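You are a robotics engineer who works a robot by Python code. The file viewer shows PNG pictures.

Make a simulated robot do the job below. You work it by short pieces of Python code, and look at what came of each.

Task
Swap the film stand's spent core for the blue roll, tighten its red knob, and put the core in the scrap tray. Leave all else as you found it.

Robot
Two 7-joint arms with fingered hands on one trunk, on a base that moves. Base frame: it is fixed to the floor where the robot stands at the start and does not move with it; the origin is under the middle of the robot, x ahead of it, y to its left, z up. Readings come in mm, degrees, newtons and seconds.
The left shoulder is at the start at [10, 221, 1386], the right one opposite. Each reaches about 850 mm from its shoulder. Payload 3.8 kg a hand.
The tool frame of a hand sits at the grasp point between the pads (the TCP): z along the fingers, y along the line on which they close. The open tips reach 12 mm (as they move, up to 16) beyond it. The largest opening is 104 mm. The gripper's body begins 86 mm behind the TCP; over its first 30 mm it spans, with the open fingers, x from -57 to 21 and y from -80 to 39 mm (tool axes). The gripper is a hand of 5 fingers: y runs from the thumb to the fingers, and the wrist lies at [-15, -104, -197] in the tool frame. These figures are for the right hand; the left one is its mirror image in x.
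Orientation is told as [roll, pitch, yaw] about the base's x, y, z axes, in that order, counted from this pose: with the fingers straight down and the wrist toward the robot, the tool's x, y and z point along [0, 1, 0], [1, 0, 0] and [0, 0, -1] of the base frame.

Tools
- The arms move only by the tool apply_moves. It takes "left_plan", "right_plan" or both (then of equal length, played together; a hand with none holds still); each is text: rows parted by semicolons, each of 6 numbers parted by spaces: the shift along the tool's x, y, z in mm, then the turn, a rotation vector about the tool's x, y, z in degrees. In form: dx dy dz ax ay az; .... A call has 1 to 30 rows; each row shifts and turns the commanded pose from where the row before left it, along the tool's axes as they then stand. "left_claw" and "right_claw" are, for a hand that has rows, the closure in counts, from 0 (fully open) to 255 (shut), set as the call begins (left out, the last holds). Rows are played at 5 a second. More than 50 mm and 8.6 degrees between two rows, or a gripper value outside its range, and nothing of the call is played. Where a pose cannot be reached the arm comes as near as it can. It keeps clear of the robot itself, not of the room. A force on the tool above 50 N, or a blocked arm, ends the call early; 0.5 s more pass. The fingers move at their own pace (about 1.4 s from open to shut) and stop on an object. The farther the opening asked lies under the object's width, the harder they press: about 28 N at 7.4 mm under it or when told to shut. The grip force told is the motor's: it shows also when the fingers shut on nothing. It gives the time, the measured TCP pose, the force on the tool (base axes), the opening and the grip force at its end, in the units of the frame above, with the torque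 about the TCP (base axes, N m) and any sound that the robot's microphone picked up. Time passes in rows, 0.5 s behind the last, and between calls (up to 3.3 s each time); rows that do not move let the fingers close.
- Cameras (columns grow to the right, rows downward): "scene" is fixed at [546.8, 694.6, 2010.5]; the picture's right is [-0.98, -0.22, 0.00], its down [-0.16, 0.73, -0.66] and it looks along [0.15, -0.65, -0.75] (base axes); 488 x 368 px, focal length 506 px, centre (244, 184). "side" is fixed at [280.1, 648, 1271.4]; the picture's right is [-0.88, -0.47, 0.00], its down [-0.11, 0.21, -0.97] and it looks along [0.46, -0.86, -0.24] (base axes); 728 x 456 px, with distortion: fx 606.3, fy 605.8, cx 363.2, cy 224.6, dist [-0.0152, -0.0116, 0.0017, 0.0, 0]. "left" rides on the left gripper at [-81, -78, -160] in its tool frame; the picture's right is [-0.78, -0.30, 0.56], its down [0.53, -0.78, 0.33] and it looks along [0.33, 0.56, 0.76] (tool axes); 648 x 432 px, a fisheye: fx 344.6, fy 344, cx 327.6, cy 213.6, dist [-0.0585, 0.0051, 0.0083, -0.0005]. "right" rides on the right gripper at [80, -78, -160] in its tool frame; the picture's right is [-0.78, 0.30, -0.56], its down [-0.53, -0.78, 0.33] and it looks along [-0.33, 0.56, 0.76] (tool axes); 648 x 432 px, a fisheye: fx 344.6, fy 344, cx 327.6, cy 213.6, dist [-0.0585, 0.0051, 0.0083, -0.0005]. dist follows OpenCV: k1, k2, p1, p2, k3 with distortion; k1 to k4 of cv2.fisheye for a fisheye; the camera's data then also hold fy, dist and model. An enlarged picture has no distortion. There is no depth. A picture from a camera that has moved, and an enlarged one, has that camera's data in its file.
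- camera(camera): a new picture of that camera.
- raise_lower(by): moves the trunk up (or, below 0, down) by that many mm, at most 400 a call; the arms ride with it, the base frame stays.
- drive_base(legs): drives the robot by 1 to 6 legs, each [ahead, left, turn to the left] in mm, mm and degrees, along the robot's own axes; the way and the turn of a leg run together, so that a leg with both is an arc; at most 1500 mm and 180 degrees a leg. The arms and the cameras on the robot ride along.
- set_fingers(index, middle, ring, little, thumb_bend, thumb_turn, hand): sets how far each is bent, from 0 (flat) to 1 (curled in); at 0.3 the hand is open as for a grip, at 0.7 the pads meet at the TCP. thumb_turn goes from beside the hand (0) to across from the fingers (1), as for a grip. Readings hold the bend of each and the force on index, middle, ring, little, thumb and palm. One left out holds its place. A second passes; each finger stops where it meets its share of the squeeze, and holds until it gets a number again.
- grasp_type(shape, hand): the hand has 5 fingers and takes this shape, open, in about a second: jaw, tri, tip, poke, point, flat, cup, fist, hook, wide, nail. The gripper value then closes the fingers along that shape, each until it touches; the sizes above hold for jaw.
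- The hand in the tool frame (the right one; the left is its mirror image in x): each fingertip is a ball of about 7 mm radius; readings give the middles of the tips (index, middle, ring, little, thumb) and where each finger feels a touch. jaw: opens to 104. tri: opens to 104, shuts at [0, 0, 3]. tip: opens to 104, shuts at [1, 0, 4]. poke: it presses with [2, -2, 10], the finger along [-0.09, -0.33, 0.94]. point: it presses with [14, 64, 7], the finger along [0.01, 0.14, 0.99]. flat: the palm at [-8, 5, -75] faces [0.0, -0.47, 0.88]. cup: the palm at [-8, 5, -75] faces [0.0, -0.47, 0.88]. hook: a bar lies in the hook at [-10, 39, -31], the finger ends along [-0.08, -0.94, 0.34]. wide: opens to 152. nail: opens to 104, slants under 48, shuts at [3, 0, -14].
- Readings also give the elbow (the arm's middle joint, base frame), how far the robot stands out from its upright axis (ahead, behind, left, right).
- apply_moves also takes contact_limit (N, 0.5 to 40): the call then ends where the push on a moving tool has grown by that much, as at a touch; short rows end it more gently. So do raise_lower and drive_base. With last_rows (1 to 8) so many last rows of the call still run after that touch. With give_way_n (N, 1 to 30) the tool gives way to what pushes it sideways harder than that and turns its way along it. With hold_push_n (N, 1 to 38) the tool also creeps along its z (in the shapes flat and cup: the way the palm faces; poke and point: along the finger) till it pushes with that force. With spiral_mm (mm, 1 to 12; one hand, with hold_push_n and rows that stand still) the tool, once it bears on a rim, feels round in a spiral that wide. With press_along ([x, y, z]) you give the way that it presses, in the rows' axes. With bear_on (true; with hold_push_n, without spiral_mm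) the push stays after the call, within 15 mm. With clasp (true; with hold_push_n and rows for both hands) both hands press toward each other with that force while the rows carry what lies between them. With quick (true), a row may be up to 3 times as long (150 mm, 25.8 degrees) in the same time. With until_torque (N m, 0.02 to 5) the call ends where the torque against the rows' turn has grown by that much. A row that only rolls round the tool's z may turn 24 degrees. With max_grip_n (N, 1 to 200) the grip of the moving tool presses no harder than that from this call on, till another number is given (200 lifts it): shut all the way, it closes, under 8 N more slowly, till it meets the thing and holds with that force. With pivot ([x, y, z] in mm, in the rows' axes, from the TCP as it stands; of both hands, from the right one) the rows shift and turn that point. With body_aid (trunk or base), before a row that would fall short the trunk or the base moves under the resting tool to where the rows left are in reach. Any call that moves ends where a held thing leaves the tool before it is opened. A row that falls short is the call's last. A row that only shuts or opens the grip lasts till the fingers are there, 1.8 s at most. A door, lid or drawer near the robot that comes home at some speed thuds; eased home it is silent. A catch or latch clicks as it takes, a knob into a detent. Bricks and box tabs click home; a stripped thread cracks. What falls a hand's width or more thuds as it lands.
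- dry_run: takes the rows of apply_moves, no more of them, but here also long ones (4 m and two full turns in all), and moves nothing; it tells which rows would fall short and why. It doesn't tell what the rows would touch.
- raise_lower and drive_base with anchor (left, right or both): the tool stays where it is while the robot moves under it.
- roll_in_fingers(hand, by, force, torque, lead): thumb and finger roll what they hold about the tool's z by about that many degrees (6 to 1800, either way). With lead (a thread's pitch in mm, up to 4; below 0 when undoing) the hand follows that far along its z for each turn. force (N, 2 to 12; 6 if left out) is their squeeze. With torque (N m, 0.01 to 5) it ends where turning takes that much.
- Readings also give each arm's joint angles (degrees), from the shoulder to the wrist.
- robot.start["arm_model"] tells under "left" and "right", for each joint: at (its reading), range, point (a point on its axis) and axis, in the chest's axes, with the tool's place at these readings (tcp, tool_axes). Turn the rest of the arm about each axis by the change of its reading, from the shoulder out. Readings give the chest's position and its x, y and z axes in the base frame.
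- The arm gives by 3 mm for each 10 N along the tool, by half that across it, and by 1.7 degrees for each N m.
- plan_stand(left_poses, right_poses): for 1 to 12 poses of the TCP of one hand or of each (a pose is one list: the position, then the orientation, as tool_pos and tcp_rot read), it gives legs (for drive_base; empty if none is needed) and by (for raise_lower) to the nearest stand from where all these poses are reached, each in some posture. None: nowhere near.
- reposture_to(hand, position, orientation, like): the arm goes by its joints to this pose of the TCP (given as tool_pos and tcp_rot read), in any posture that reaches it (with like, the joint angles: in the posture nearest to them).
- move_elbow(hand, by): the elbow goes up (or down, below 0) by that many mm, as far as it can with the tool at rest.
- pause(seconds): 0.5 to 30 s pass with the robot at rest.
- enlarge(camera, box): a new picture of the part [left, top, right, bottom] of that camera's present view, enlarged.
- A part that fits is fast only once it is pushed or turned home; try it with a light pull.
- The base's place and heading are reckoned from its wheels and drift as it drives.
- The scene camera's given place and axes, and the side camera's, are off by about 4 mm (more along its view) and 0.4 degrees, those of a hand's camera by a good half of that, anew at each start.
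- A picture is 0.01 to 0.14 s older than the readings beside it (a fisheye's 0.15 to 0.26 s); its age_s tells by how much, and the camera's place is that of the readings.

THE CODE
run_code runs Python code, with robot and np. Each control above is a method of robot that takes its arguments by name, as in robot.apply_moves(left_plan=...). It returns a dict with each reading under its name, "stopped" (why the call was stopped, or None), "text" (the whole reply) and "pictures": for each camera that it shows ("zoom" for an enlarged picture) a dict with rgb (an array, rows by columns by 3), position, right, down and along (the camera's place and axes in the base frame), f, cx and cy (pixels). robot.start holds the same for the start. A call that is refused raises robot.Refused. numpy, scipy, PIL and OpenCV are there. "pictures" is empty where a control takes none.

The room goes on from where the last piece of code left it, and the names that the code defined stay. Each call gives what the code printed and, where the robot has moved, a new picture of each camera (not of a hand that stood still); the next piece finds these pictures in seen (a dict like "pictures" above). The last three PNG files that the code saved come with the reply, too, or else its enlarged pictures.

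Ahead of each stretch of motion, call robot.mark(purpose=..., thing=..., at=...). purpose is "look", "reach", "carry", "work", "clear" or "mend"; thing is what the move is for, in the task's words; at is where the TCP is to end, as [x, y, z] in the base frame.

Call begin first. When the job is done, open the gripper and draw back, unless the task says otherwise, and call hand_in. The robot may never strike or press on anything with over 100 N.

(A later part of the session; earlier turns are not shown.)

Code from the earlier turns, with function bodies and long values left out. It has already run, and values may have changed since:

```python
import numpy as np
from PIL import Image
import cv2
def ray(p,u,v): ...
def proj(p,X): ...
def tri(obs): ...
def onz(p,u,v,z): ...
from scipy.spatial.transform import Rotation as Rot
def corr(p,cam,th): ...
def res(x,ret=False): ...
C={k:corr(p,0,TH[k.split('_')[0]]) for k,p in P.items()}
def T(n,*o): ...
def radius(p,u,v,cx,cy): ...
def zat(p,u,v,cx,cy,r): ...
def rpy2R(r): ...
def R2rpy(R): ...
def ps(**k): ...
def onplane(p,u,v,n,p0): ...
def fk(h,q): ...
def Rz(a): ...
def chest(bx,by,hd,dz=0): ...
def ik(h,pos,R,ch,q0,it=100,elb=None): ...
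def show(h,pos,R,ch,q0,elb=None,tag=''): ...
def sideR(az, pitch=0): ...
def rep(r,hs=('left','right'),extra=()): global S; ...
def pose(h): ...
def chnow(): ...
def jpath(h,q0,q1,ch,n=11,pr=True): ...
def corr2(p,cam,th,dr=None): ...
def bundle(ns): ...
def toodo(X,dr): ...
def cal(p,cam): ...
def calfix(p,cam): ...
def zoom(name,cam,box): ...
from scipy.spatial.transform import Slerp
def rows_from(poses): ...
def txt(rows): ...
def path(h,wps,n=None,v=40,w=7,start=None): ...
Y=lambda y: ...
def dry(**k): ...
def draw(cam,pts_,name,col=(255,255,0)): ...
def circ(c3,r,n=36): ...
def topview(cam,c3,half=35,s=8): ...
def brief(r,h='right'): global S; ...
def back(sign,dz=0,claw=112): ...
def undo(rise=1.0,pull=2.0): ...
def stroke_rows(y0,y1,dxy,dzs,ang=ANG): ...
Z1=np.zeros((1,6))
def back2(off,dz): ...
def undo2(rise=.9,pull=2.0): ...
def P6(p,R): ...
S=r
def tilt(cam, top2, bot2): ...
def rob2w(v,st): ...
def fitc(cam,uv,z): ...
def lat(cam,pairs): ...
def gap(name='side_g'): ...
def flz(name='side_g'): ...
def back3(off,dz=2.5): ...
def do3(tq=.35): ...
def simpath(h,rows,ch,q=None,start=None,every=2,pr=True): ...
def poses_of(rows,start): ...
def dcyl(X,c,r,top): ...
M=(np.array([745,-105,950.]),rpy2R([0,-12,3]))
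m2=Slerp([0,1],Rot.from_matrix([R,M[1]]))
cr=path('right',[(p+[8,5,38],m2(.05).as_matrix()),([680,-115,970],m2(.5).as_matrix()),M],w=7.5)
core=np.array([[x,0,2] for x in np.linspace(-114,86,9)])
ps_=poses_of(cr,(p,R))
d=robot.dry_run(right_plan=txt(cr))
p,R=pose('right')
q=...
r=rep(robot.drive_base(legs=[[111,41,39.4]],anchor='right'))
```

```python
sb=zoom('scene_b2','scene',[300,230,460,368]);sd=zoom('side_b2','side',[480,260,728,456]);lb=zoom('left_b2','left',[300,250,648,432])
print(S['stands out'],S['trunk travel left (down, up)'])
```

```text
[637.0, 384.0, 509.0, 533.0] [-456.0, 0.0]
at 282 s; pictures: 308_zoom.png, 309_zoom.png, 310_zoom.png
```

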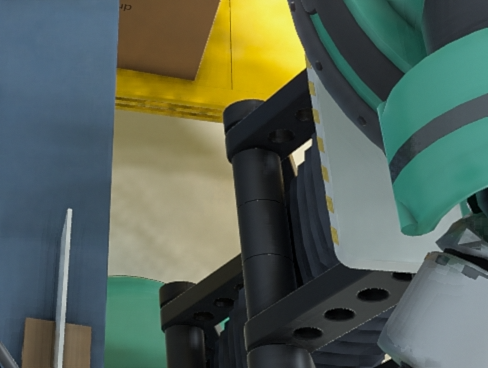

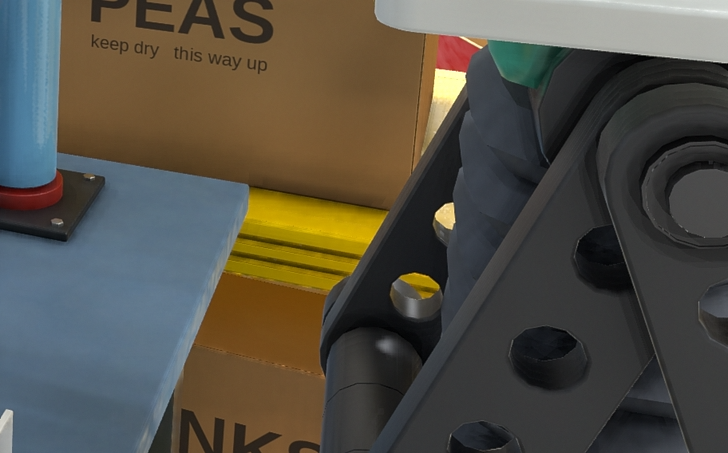

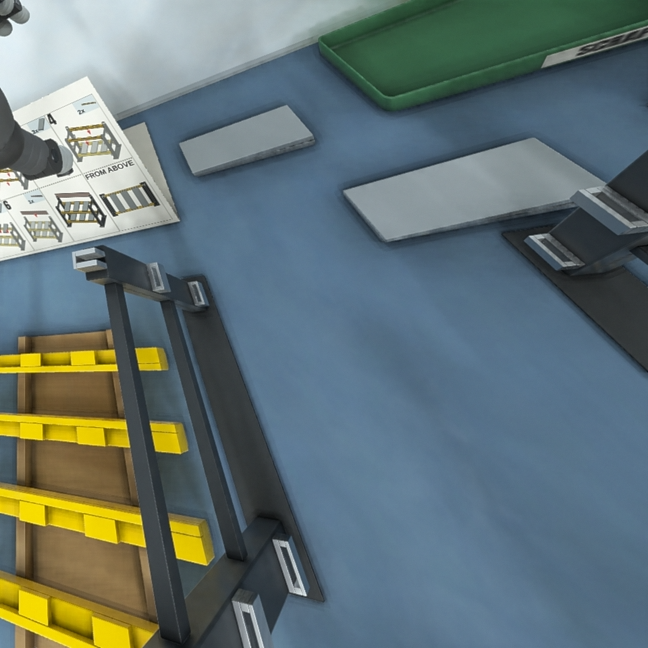

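```python
stB=S['robot x, y, heading']
def w2rob(X): return Rz(-stB[2])@(np.array(X)-[stB[0],stB[1],0])
ub=tri([(sb,246,122),(sd,362,325)]);print('upper bar right end',ub,w2rob(ub[0]).round())
yl=w2rob(ub[0])[1]
def onrob(cam,u,v,yr): return w2rob(onplane(cam,u,v,Rz(stB[2])@[0,1,0],rob2w([0,yr,0],stB))).round()
print('left plate: top pivot',onrob(sd,715,195,-yl),'bar',onrob(sb,268,340,-yl),'lower bar right',onrob(sb,180,300,yl))
ct=zoom('right_tray3','right',[140,20,380,220]);Image.fromarray(ct['rgb']).save('a.png')
p,R=pose('right')
for pt in(-12,-20):
    rr=path('right',[([1030,-20,1060],rpy2R([0,pt,5]))]);dry(right_plan=rr)
    r=robot.plan_stand(right_poses=[[1030,-20,826,0,pt,5]]);print(pt,r['legs'],r['by'])
    dry(right_plan=path('right',[([1030,-20,826],rpy2R([0,pt,5]))],n=1))
```

```text
upper bar right end (array([359.6, -34.4, 899.9]), [1.9, 0.8]) [  54. -116.  900.]
left plate: top pivot [ -30.  116. 1086.] bar [ 74. 116. 948.] lower bar right [  50. -116.  507.]
every row is in reach
right fingertips at the last pose, as now bent (base frame): [[1053.0, -9.0, 1061.0], [1055.0, -27.0, 1061.0], [1013.0, -48.0, 1122.0], [1013.0, -59.0, 1128.0], [1003.0, -22.0, 1051.0]]
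-12 [] -300.0
right hand would fall short: row 1 (row 1: the arm is stretched; short by 66.0 mm and 0.0 degrees; the last pose is in reach with the trunk moved by -200.0 mm; with body_aid the robot looks for a place from which the rows are in reach)
right fingertips at the last pose, as now bent (base frame): [[1053.0, -9.0, 827.0], [1055.0, -27.0, 826.0], [1013.0, -48.0, 888.0], [1013.0, -59.0, 894.0], [1003.0, -21.0, 817.0]]
every row is in reach
right fingertips at the last pose, as now bent (base frame): [[1053.0, -9.0, 1064.0], [1054.0, -27.0, 1064.0], [1004.0, -49.0, 1119.0], [1003.0, -60.0, 1124.0], [1005.0, -22.0, 1047.0]]
-20 [] -300.0
right hand would fall short: row 1 (row 1: the arm is stretched; short by 62.0 mm and 1.0 degrees; the last pose is in reach with the trunk moved by -200.0 mm; with body_aid the robot looks for a place from which the rows are in reach)
right fingertips at the last pose, as now bent (base frame): [[1053.0, -9.0, 830.0], [1055.0, -27.0, 830.0], [1005.0, -48.0, 885.0], [1003.0, -60.0, 890.0], [1005.0, -21.0, 813.0]]
at 282 s; pictures: scene, side, a.png
```

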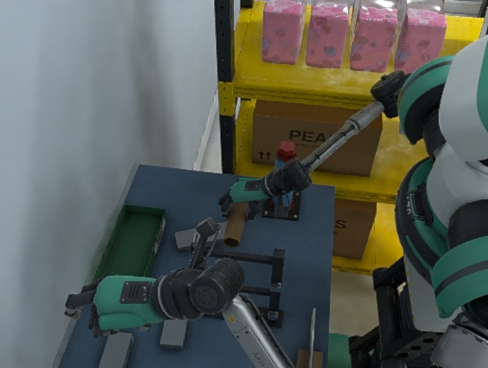

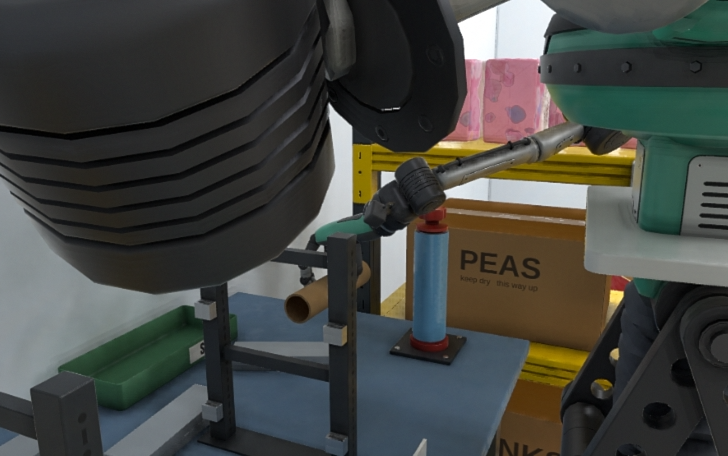

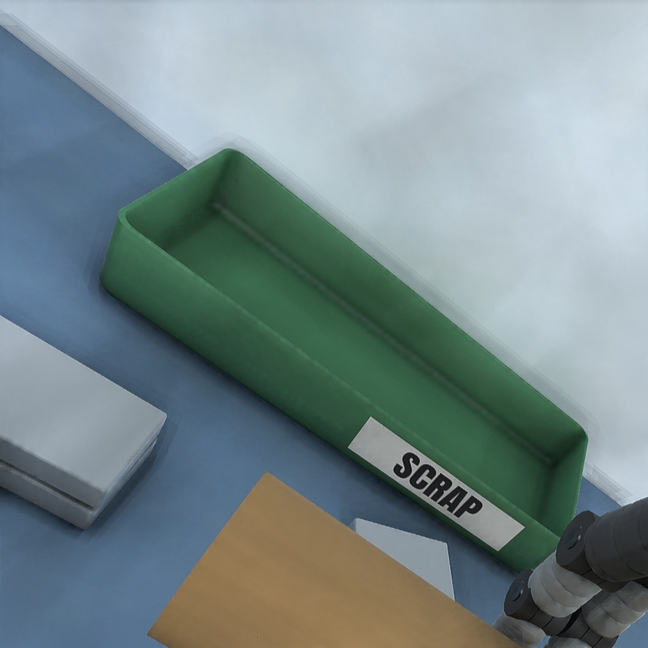

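```python
c_={k:onz(ct,u,v,846) for k,(u,v) in dict(pp=(231,148),mp=(119,213),pm=(588,432)).items()};print(c_)
print('label',onz(ct,371,418,838),onz(ct,524,527,838))
TC=(c_['mp']+c_['pm'])[:2]/2;ax=(c_['pp']-c_['pm'])[:2];TY=np.degrees(np.arctan2(ax[1],ax[0]))-90;print('tray centre',TC,'yaw',TY,np.linalg.norm(ax),np.linalg.norm((c_['pp']-c_['mp'])[:2]))
Rt=rpy2R([0,-14,float(np.clip(TY,2,7))])
tgt=np.r_[TC+Rt[:2,0]*5,1045]
rr=path('right',[([850,-75,1010],rpy2R([0,-13,4.5])),(tgt,Rt)],v=36)
simpath('right',rr,chnow(),every=3)
d=robot.dry_run(right_plan=txt(rr));print(d['text']);assert 'every row is in reach' in d['text'] and np.linalg.norm(TC-[1030,-15])<25
robot.mark(purpose='carry',thing='spent core',at=[float(TC[0]),float(TC[1]),826])
r=rep(robot.apply_moves(right_plan=txt(np.r_[rr,Z1])))
```

```text
{'pp': array([1079.5,  141.7,  846. ]), 'mp': array([960.4, 132.2, 846. ]), 'pm': array([1107.3, -143.2,  846. ])}
label [967.6 -17.  838. ] [ 977.1 -125.8  838. ]
tray centre [1033.85   -5.5 ] yaw 5.573169569459452 286.2531222537144 119.47828254540657
0 tcp [764. -94. 963.] e0 [  8.  56. -43. 115.  -1. -54.  69.] elb [ 416. -364. 1210.] wr [ 621. -119. 1133.]
3 tcp [ 855.  -74. 1012.] e0 [ 25.  47. -43. 103.  12. -55.  56.] elb [ 472. -326. 1202.] wr [ 710. -100. 1180.]
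6 tcp [ 951.  -40. 1036.] e0 [ 41.  34. -46.  81.  17. -53.  45.] elb [ 536. -258. 1206.] wr [ 805.  -68. 1204.]
9 tcp [ 1.033e+03 -1.000e+00  1.045e+03] e0 [ 57.  17. -48.  47.  20. -42.  35.] elb [ 589. -167. 1244.] wr [ 886.  -30. 1211.]
every row is in reach
right fingertips at the last pose, as now bent (base frame): [[1057.0, 11.0, 1046.0], [1058.0, -7.0, 1046.0], [1014.0, -29.0, 1106.0], [1014.0, -40.0, 1112.0], [1007.0, -2.0, 1035.0]]
t 284.5 stopped: None | base [288.2, 71.8, 8.9] chest [258.4, 67.6, 1384.4]
  left {'tool_pos': [818.9, 397.6, 1299.0], 'tcp_rot': [-0.1, -21.7, 9.4], 'ft_force': [-0.2, -0.3, 0.7], 'moment': [0.03, 0.01, -0.03], 'width': 86.7, 'grip_force': 0.0, 'joint angles': [49.9, 48.1, -30.4, 111.4, 34.7, -76.8, 37.4], 'elbow': [399.8, 528.0, 1270.9]}
  right {'tool_pos': [1032.0, -0.9, 1045.8], 'tcp_rot': [0.1, -13.8, 5.5], 'ft_force': [-0.4, 1.2, -0.3], 'moment': [0.02, 0.03, 0.03], 'width': 35.5, 'grip_force': 16.4, 'joint angles': [55.9, 16.4, -46.8, 48.0, 19.4, -43.0, 34.6], 'elbow': [590.5, -163.1, 1240.3]}
  + right_touch [[9.0, 21.7, 1.3], [-8.5, 20.4, 3.3], None, None, [0.7, -23.1, 2.3]]
  + right joints allow a turn about the tool's z of [40.0, -30.0]
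  + stops so far 2
at 284 s; pictures: scene, right, side
```

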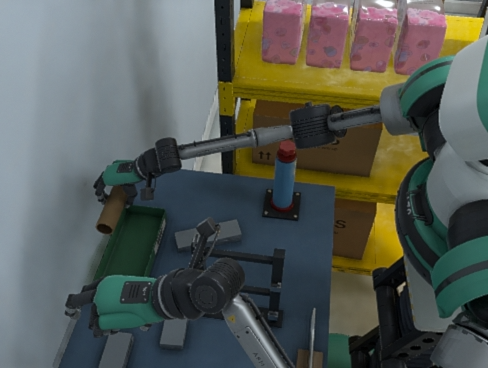

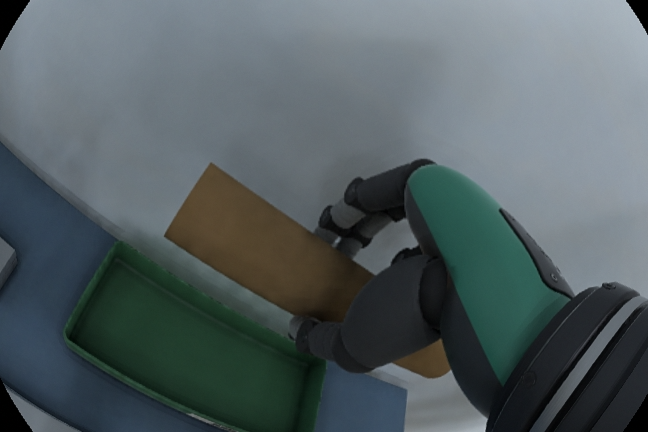

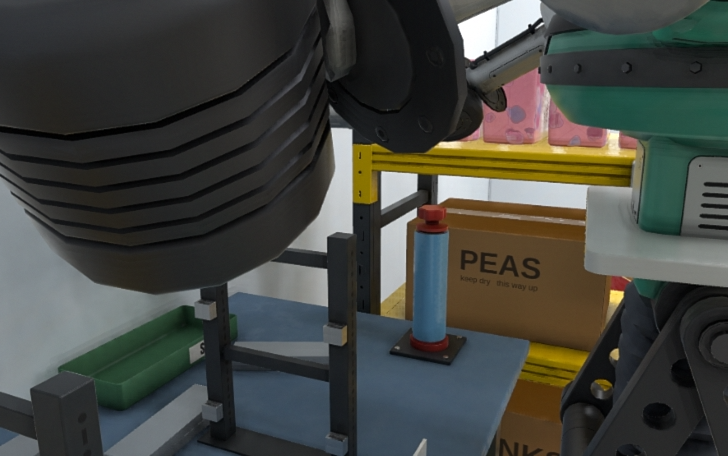

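```python
r=rep(robot.raise_lower(by=-165,anchor='left'))
ct=zoom('right_tray4','right',[120,130,480,420]);st_=zoom('scene_tray4','scene',[70,170,200,320]);sd=zoom('side_tray4','side',[40,230,300,430])
```

```text
t 287.6 stopped: None | base [288.3, 71.8, 8.9] chest [278.7, 71.5, 1219.2]
  left {'tool_pos': [818.9, 398.6, 1299.7], 'tcp_rot': [-0.1, -21.7, 9.4], 'ft_force': [0.0, 0.3, 0.3], 'moment': [0.0, -0.03, 0.0], 'width': 86.7, 'grip_force': 0.0, 'joint angles': [79.8, 39.9, -28.7, 101.8, 42.8, -96.4, 29.9], 'elbow': [487.7, 508.4, 1184.2]}
  right {'tool_pos': [1033.7, -1.4, 879.7], 'tcp_rot': [0.0, -13.9, 5.4], 'ft_force': [0.0, 0.3, -0.9], 'moment': [0.0, 0.01, -0.01], 'width': 35.4, 'grip_force': 16.2, 'joint angles': [49.0, 11.6, -25.5, 58.7, 7.1, -49.5, 24.4], 'elbow': [580.7, -152.7, 1030.3]}
  + right_touch [[8.7, 20.9, 1.7], [-9.4, 20.8, 2.8], None, None, [1.1, -23.2, 1.6]]
  + stops so far 2
at 288 s; pictures: scene, right, side, 323_zoom.png, 324_zoom.png, 325_zoom.png
```

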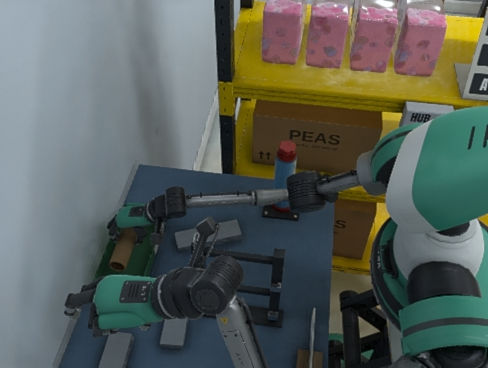

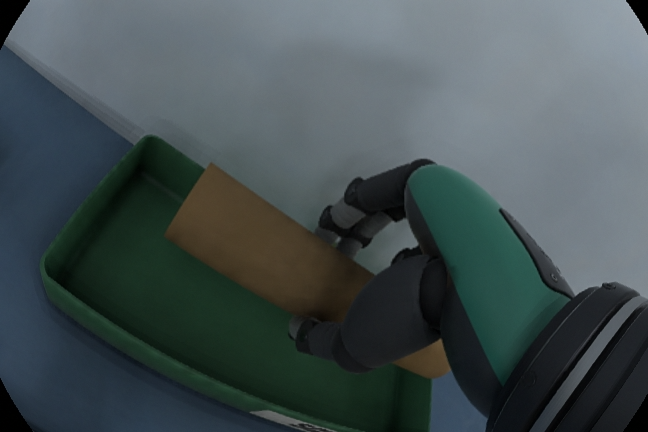

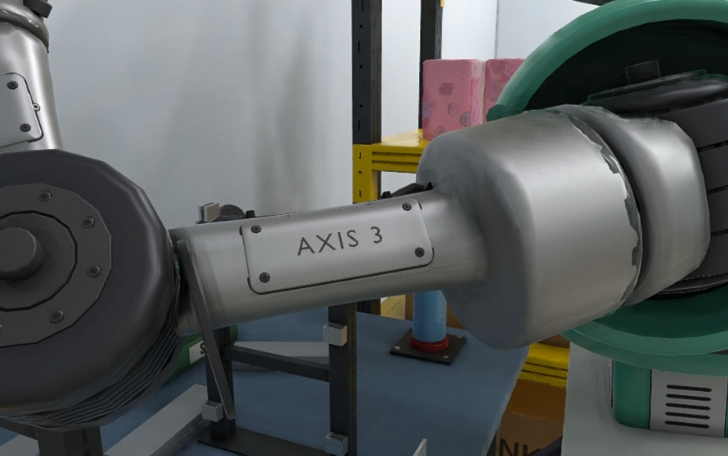

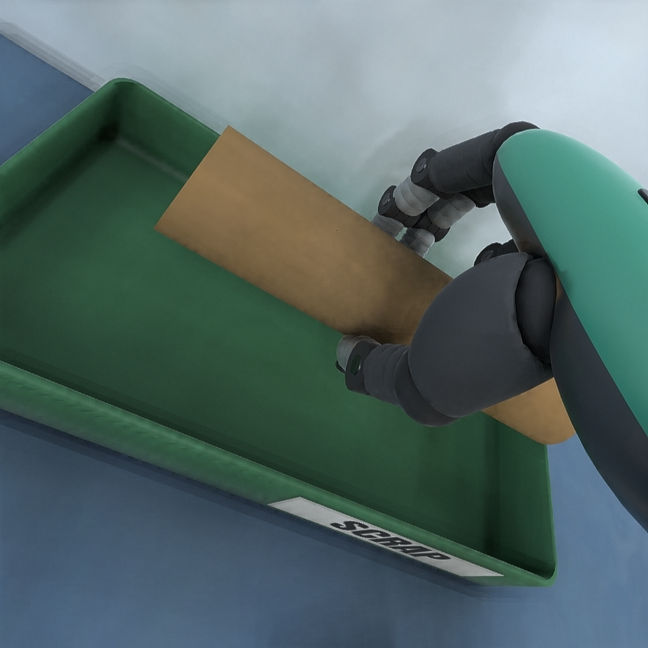

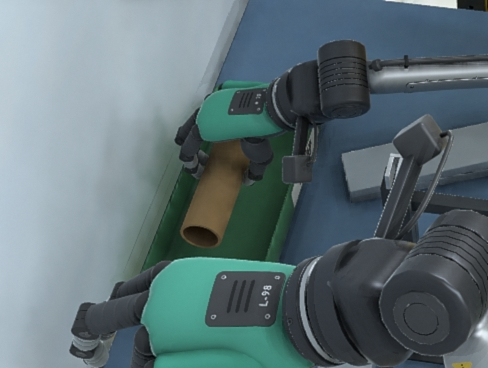

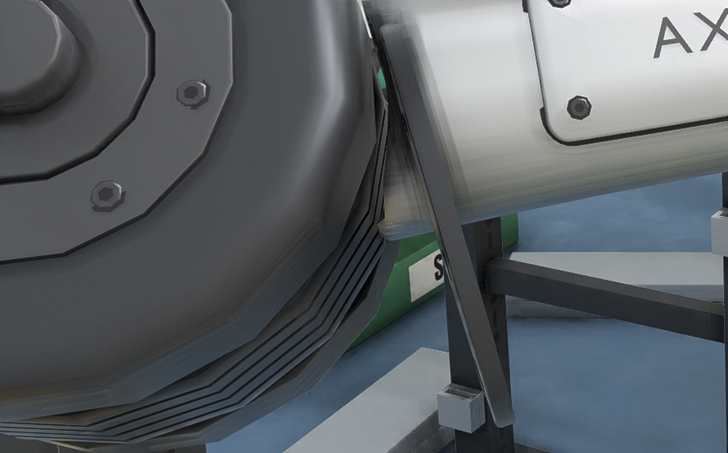

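```python
w=cal(seen['right'],'right')
cc=dict(pp=onz(w,148,135,846),mp=onz(w,41,265,846),mm=onz(ct,555,585,846));print(cc)
cen=(cc['pp']+cc['mm'])[:2]/2;print('centre',cen,'earlier',TC)
p,R=pose('right');dx=np.clip(((cen+TC)/2)[0]-p[0],-4,4)
dn=np.array([0,0,-1.])
rr=[np.r_[R.T@np.array([dx/2,2,-14]),0,0,0],np.r_[R.T@np.array([dx/2,2,-18]),0,0,0],np.r_[R.T@np.array([0,0,-9]),0,0,0]]
r2=[np.r_[R.T@(dn*3),0,0,0]]*8
d=robot.dry_run(right_plan=txt(rr+r2));print(d['text']);assert 'every row is in reach' in d['text'] and np.linalg.norm(cen-TC)<14
robot.mark(purpose='carry',thing='spent core',at=[1034,2,827])
r=brief(robot.apply_moves(right_plan=txt(rr+r2),contact_limit=3))
ct=zoom('right_tray5','right',[100,100,480,420]);st_=zoom('scene_tray5','scene',[70,170,200,320])
```

```text
{'pp': array([1075. ,  140.9,  846. ]), 'mp': array([957.3, 130.5, 846. ]), 'mm': array([ 977.2, -149.7,  846. ])}
centre [1026.1   -4.4] earlier [1033.85   -5.5 ]
every row is in reach
right fingertips at the last pose, as now bent (base frame): [[1053.0, 15.0, 817.0], [1055.0, -3.0, 817.0], [1011.0, -25.0, 876.0], [1010.0, -36.0, 882.0], [1003.0, 2.0, 805.0]]
t 291.1 stop: stopped in row 9 (right hand): the force on the tool changed by as much as was asked; the commanded pose now lies on the row's line, as far along as the tool got [1028.4, 4.0, 827.1] [0.0, -13.8, 5.4] F [0.6, -0.9, 0.4] M [-0.01, -0.03, -0.01] w 35.4 elb [573.9, -139.4, 1023.7] touch [[9.4, 21.2, 1.6], [-8.8, 19.8, 2.9], None, None, [0.4, -22.9, 2.3]] []
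at 291 s; pictures: scene, right, side, 329_zoom.png, 330_zoom.png
```

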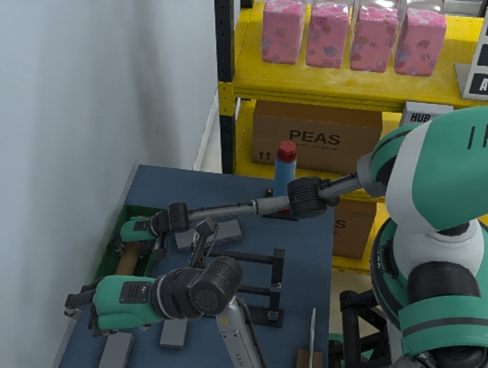

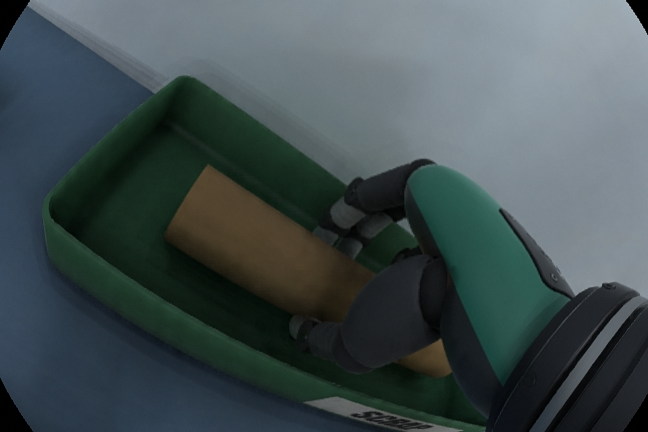

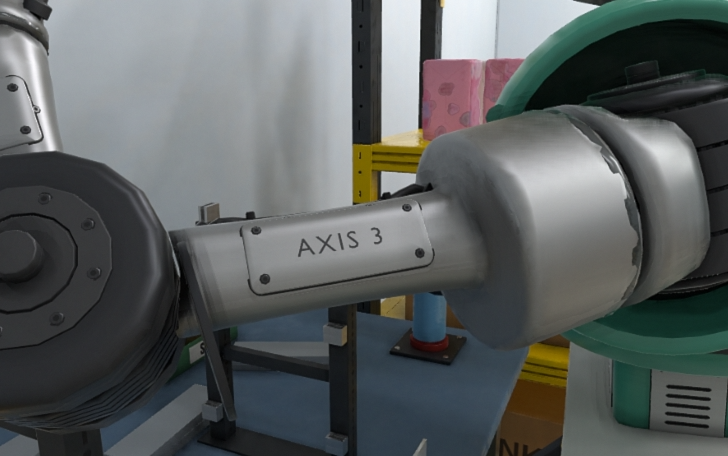

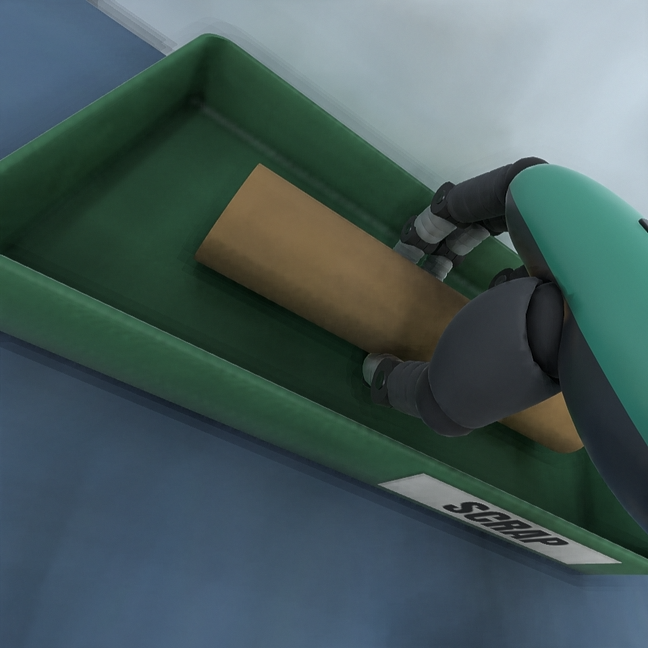

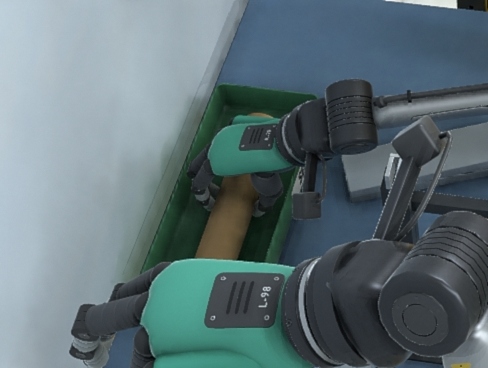

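```python
p,R=pose('right')
robot.mark(purpose='clear',thing='spent core',at=[float(p[0]),float(p[1]),1052])
rr=[[0]*6]+[np.r_[R.T@np.array([0,0,z]),0,0,0] for z in(10,22,28)]
r=brief(robot.apply_moves(right_plan=txt(rr),right_claw=118,max_grip_n=200))
if r['stopped'] is None: r=rep(robot.raise_lower(by=165,anchor='left'))
ct=zoom('right_tray6','right',[40,200,400,432]);st_=zoom('scene_end','scene',[80,130,340,368]);sd=zoom('side_end','side',[380,195,490,370])
```

```text
t 293.4 stop: None [1030.7, 2.2, 887.6] [0.0, -13.8, 5.4] F [0.1, -0.3, 0.1] M [-0.01, -0.01, 0.01] w 56.0 elb [581.4, -156.5, 1033.3] touch None []
t 296.6 stopped: None | base [288.3, 71.8, 8.9] chest [258.4, 68.3, 1385.3]
  left {'tool_pos': [819.2, 398.2, 1298.1], 'tcp_rot': [-0.1, -21.7, 9.4], 'ft_force': [-0.4, 0.5, -0.2], 'moment': [0.0, 0.01, 0.02], 'width': 86.7, 'grip_force': 0.0, 'joint angles': [50.0, 48.2, -30.6, 111.4, 34.6, -76.8, 37.5], 'elbow': [405.3, 524.2, 1271.6]}
  right {'tool_pos': [1029.0, 3.7, 1050.2], 'tcp_rot': [0.0, -13.8, 5.5], 'ft_force': [0.4, 0.7, 0.1], 'moment': [0.0, 0.01, 0.0], 'width': 56.0, 'grip_force': 0.1, 'joint angles': [47.9, 4.9, -16.8, 50.3, 1.8, -46.8, 18.0], 'elbow': [570.4, -122.3, 1212.0]}
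  + stops so far 2
at 297 s; pictures: scene, right, side, 334_zoom.png, 335_zoom.png, 336_zoom.png
```

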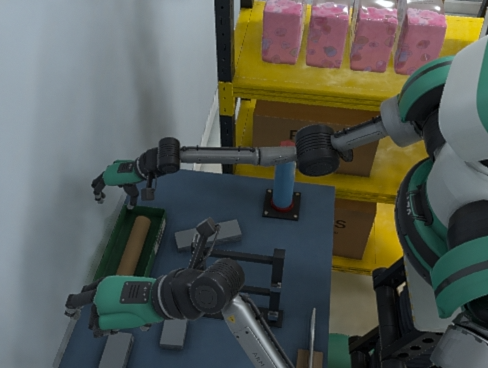

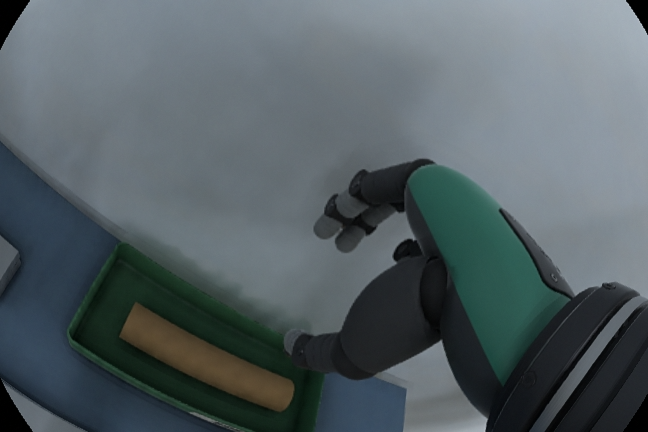

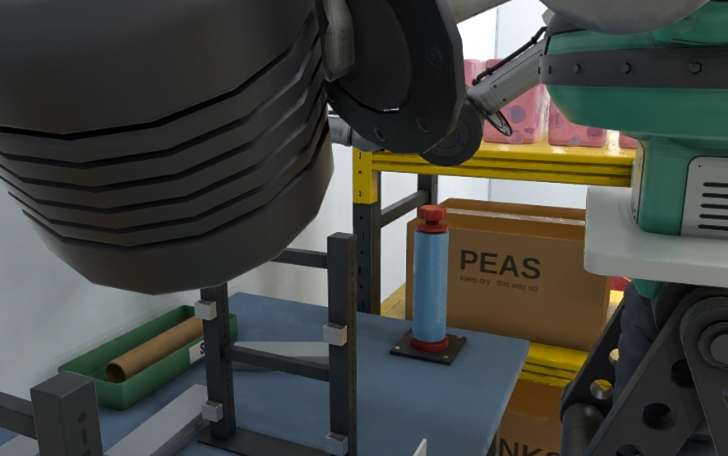

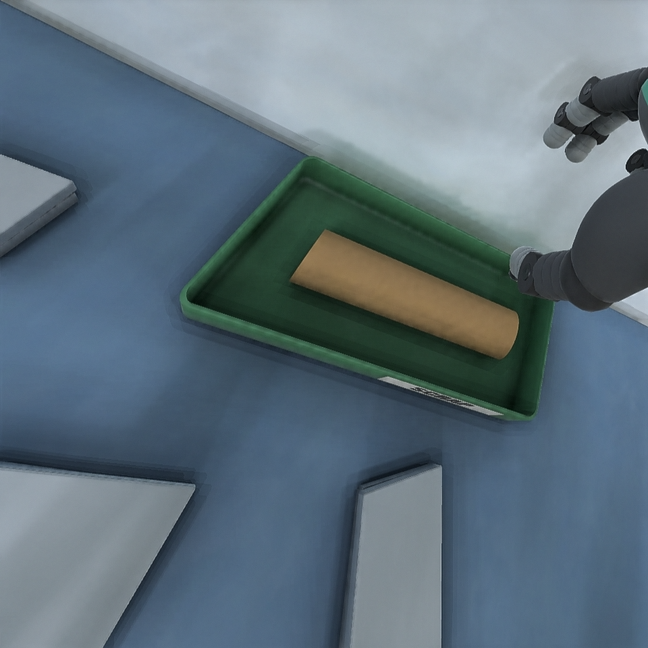

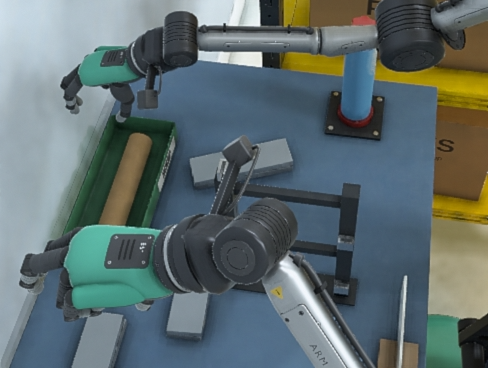

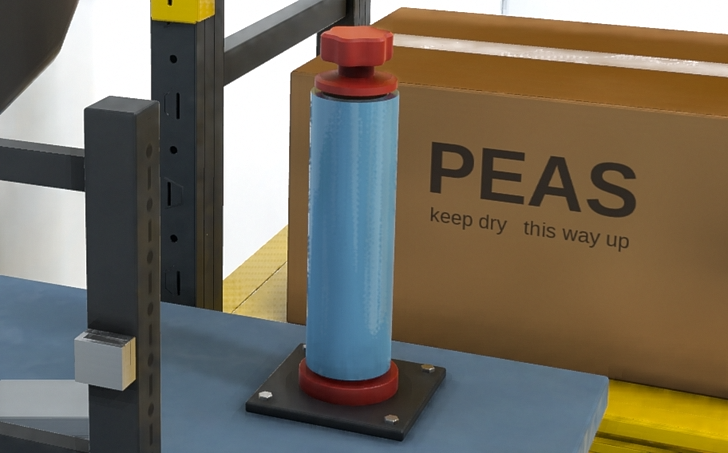

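```python
p,R=pose('right');t=p+[-90,-15,45]
rr=path('right',[(t,R)],n=4);d=robot.dry_run(right_plan=txt(rr));print(d['text']);assert 'every row is in reach' in d['text']
robot.mark(purpose='clear',thing='spent core',at=[float(v) for v in t])
r=rep(robot.apply_moves(right_plan=txt(rr),right_claw=0))
print('flange',flz())
Image.fromarray(C['side_g']['rgb']).save('a.png')
a=robot.start['pictures']['scene']['rgb'];b=robot.camera(camera='scene')['pictures']['scene']['rgb']
Image.fromarray(cv2.resize(np.hstack([a,b]),None,fx=1.6,fy=1.6,interpolation=cv2.INTER_CUBIC)).save('b.png')
a=robot.start['pictures']['side']['rgb'];b=robot.camera(camera='side')['pictures']['side']['rgb']
Image.fromarray(np.vstack([a[150:],b[150:]])).save('c.png')
```

```text
every row is in reach
right fingertips at the last pose, as now bent (base frame): [[972.0, 0.0, 1100.0], [974.0, -17.0, 1100.0], [920.0, -39.0, 1148.0], [919.0, -51.0, 1154.0], [904.0, -15.0, 1084.0]]
t 297.7 stopped: None | base [288.3, 71.9, 8.9] chest [259.0, 68.9, 1385.6]
  left {'tool_pos': [819.0, 398.5, 1298.6], 'tcp_rot': [-0.2, -21.7, 9.4], 'ft_force': [-1.2, -0.4, -0.3], 'moment': [0.01, -0.01, 0.03], 'width': 86.7, 'grip_force': 0.0, 'joint angles': [50.0, 48.2, -30.6, 111.3, 34.6, -76.7, 37.5], 'elbow': [402.0, 524.7, 1271.0]}
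  right {'tool_pos': [938.8, -11.9, 1096.6], 'tcp_rot': [0.1, -14.0, 5.4], 'ft_force': [-0.9, 0.4, 0.0], 'moment': [-0.01, 0.0, 0.03], 'width': 96.1, 'grip_force': 0.1, 'joint angles': [32.1, 17.1, -21.7, 88.6, 6.1, -65.8, 25.9], 'elbow': [516.2, -192.4, 1161.4]}
  + right joints allow a turn about the tool's z of [110.0, -110.0]
  + stops so far 2
flange (np.float64(372.5), 1019.2)
at 300 s; pictures: scene, right, side, a.png, b.png, c.png
```

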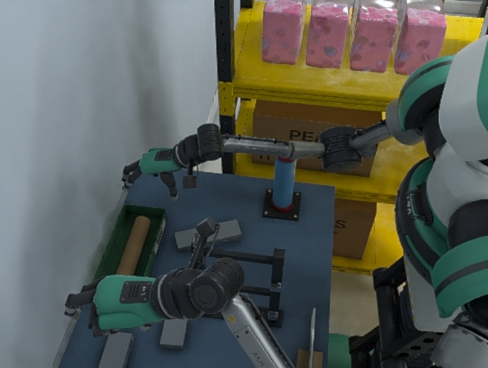

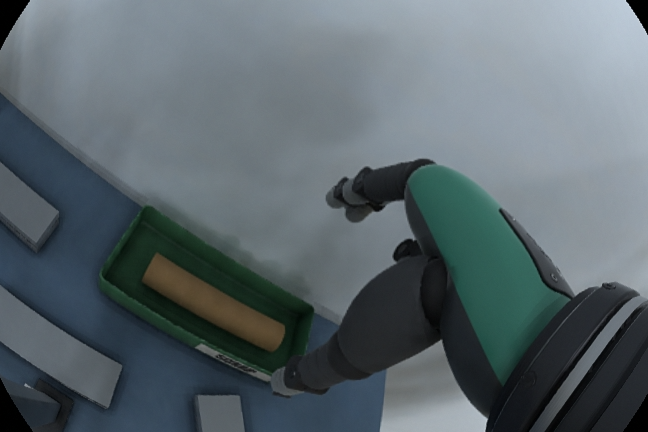

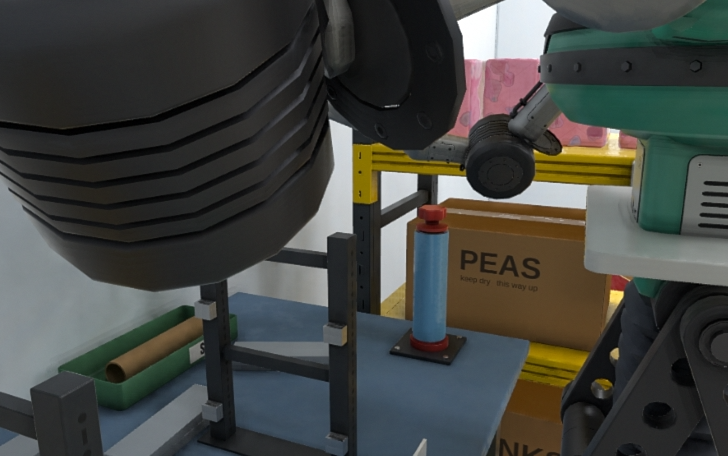

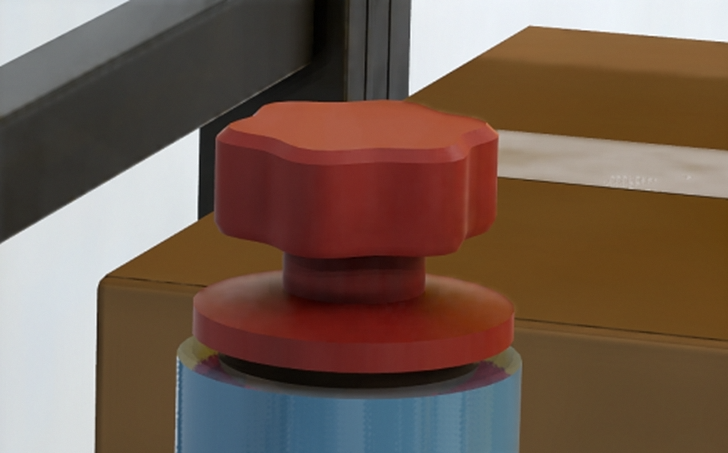

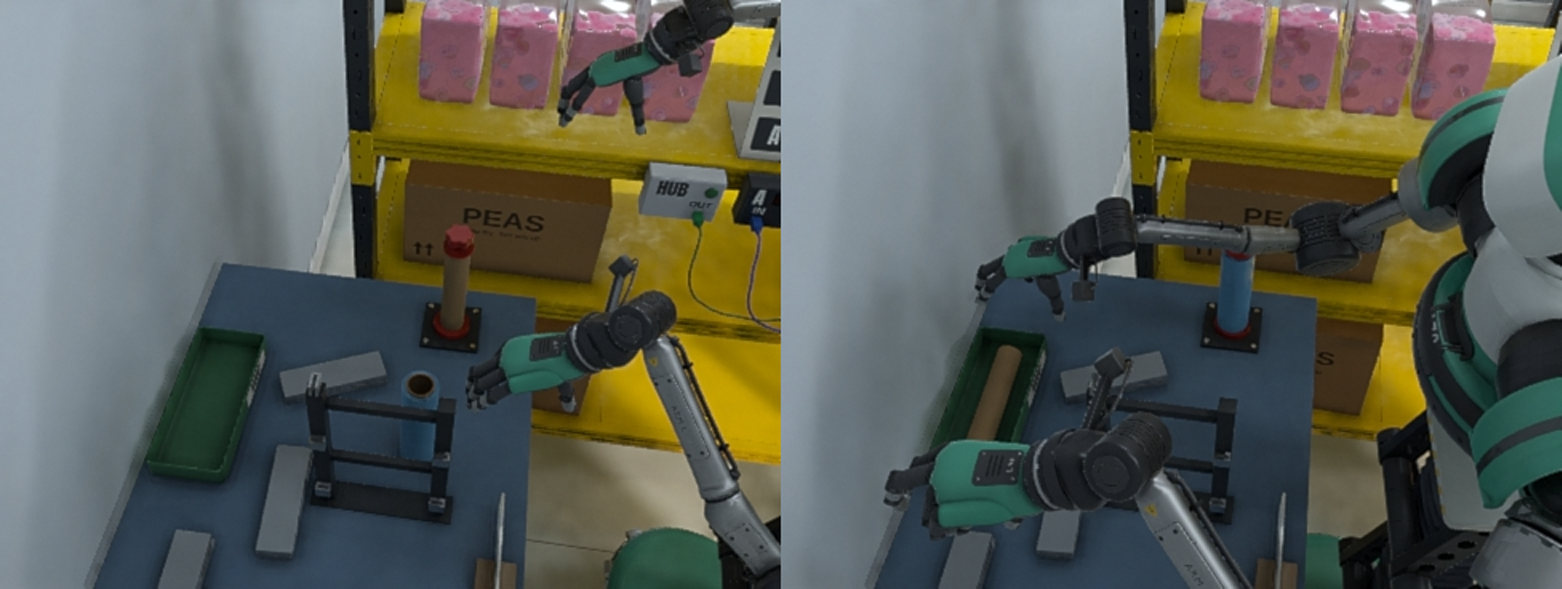

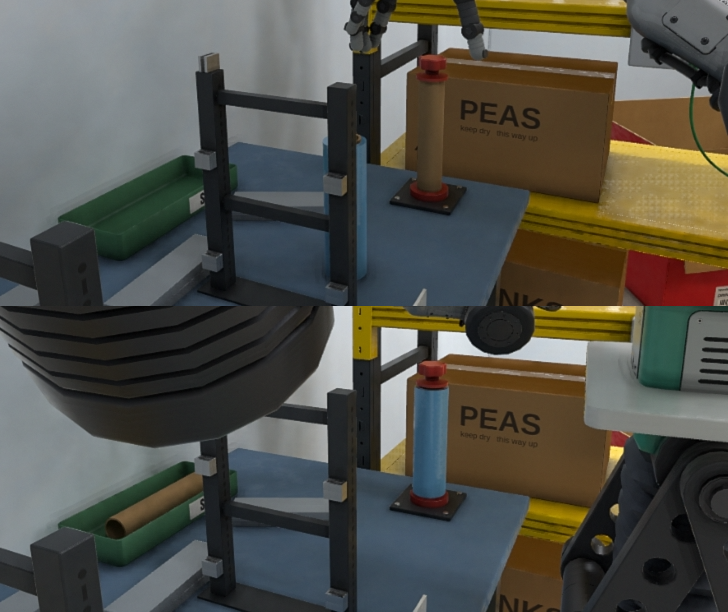

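Request:
hand_in()

```text
Handed in.
```

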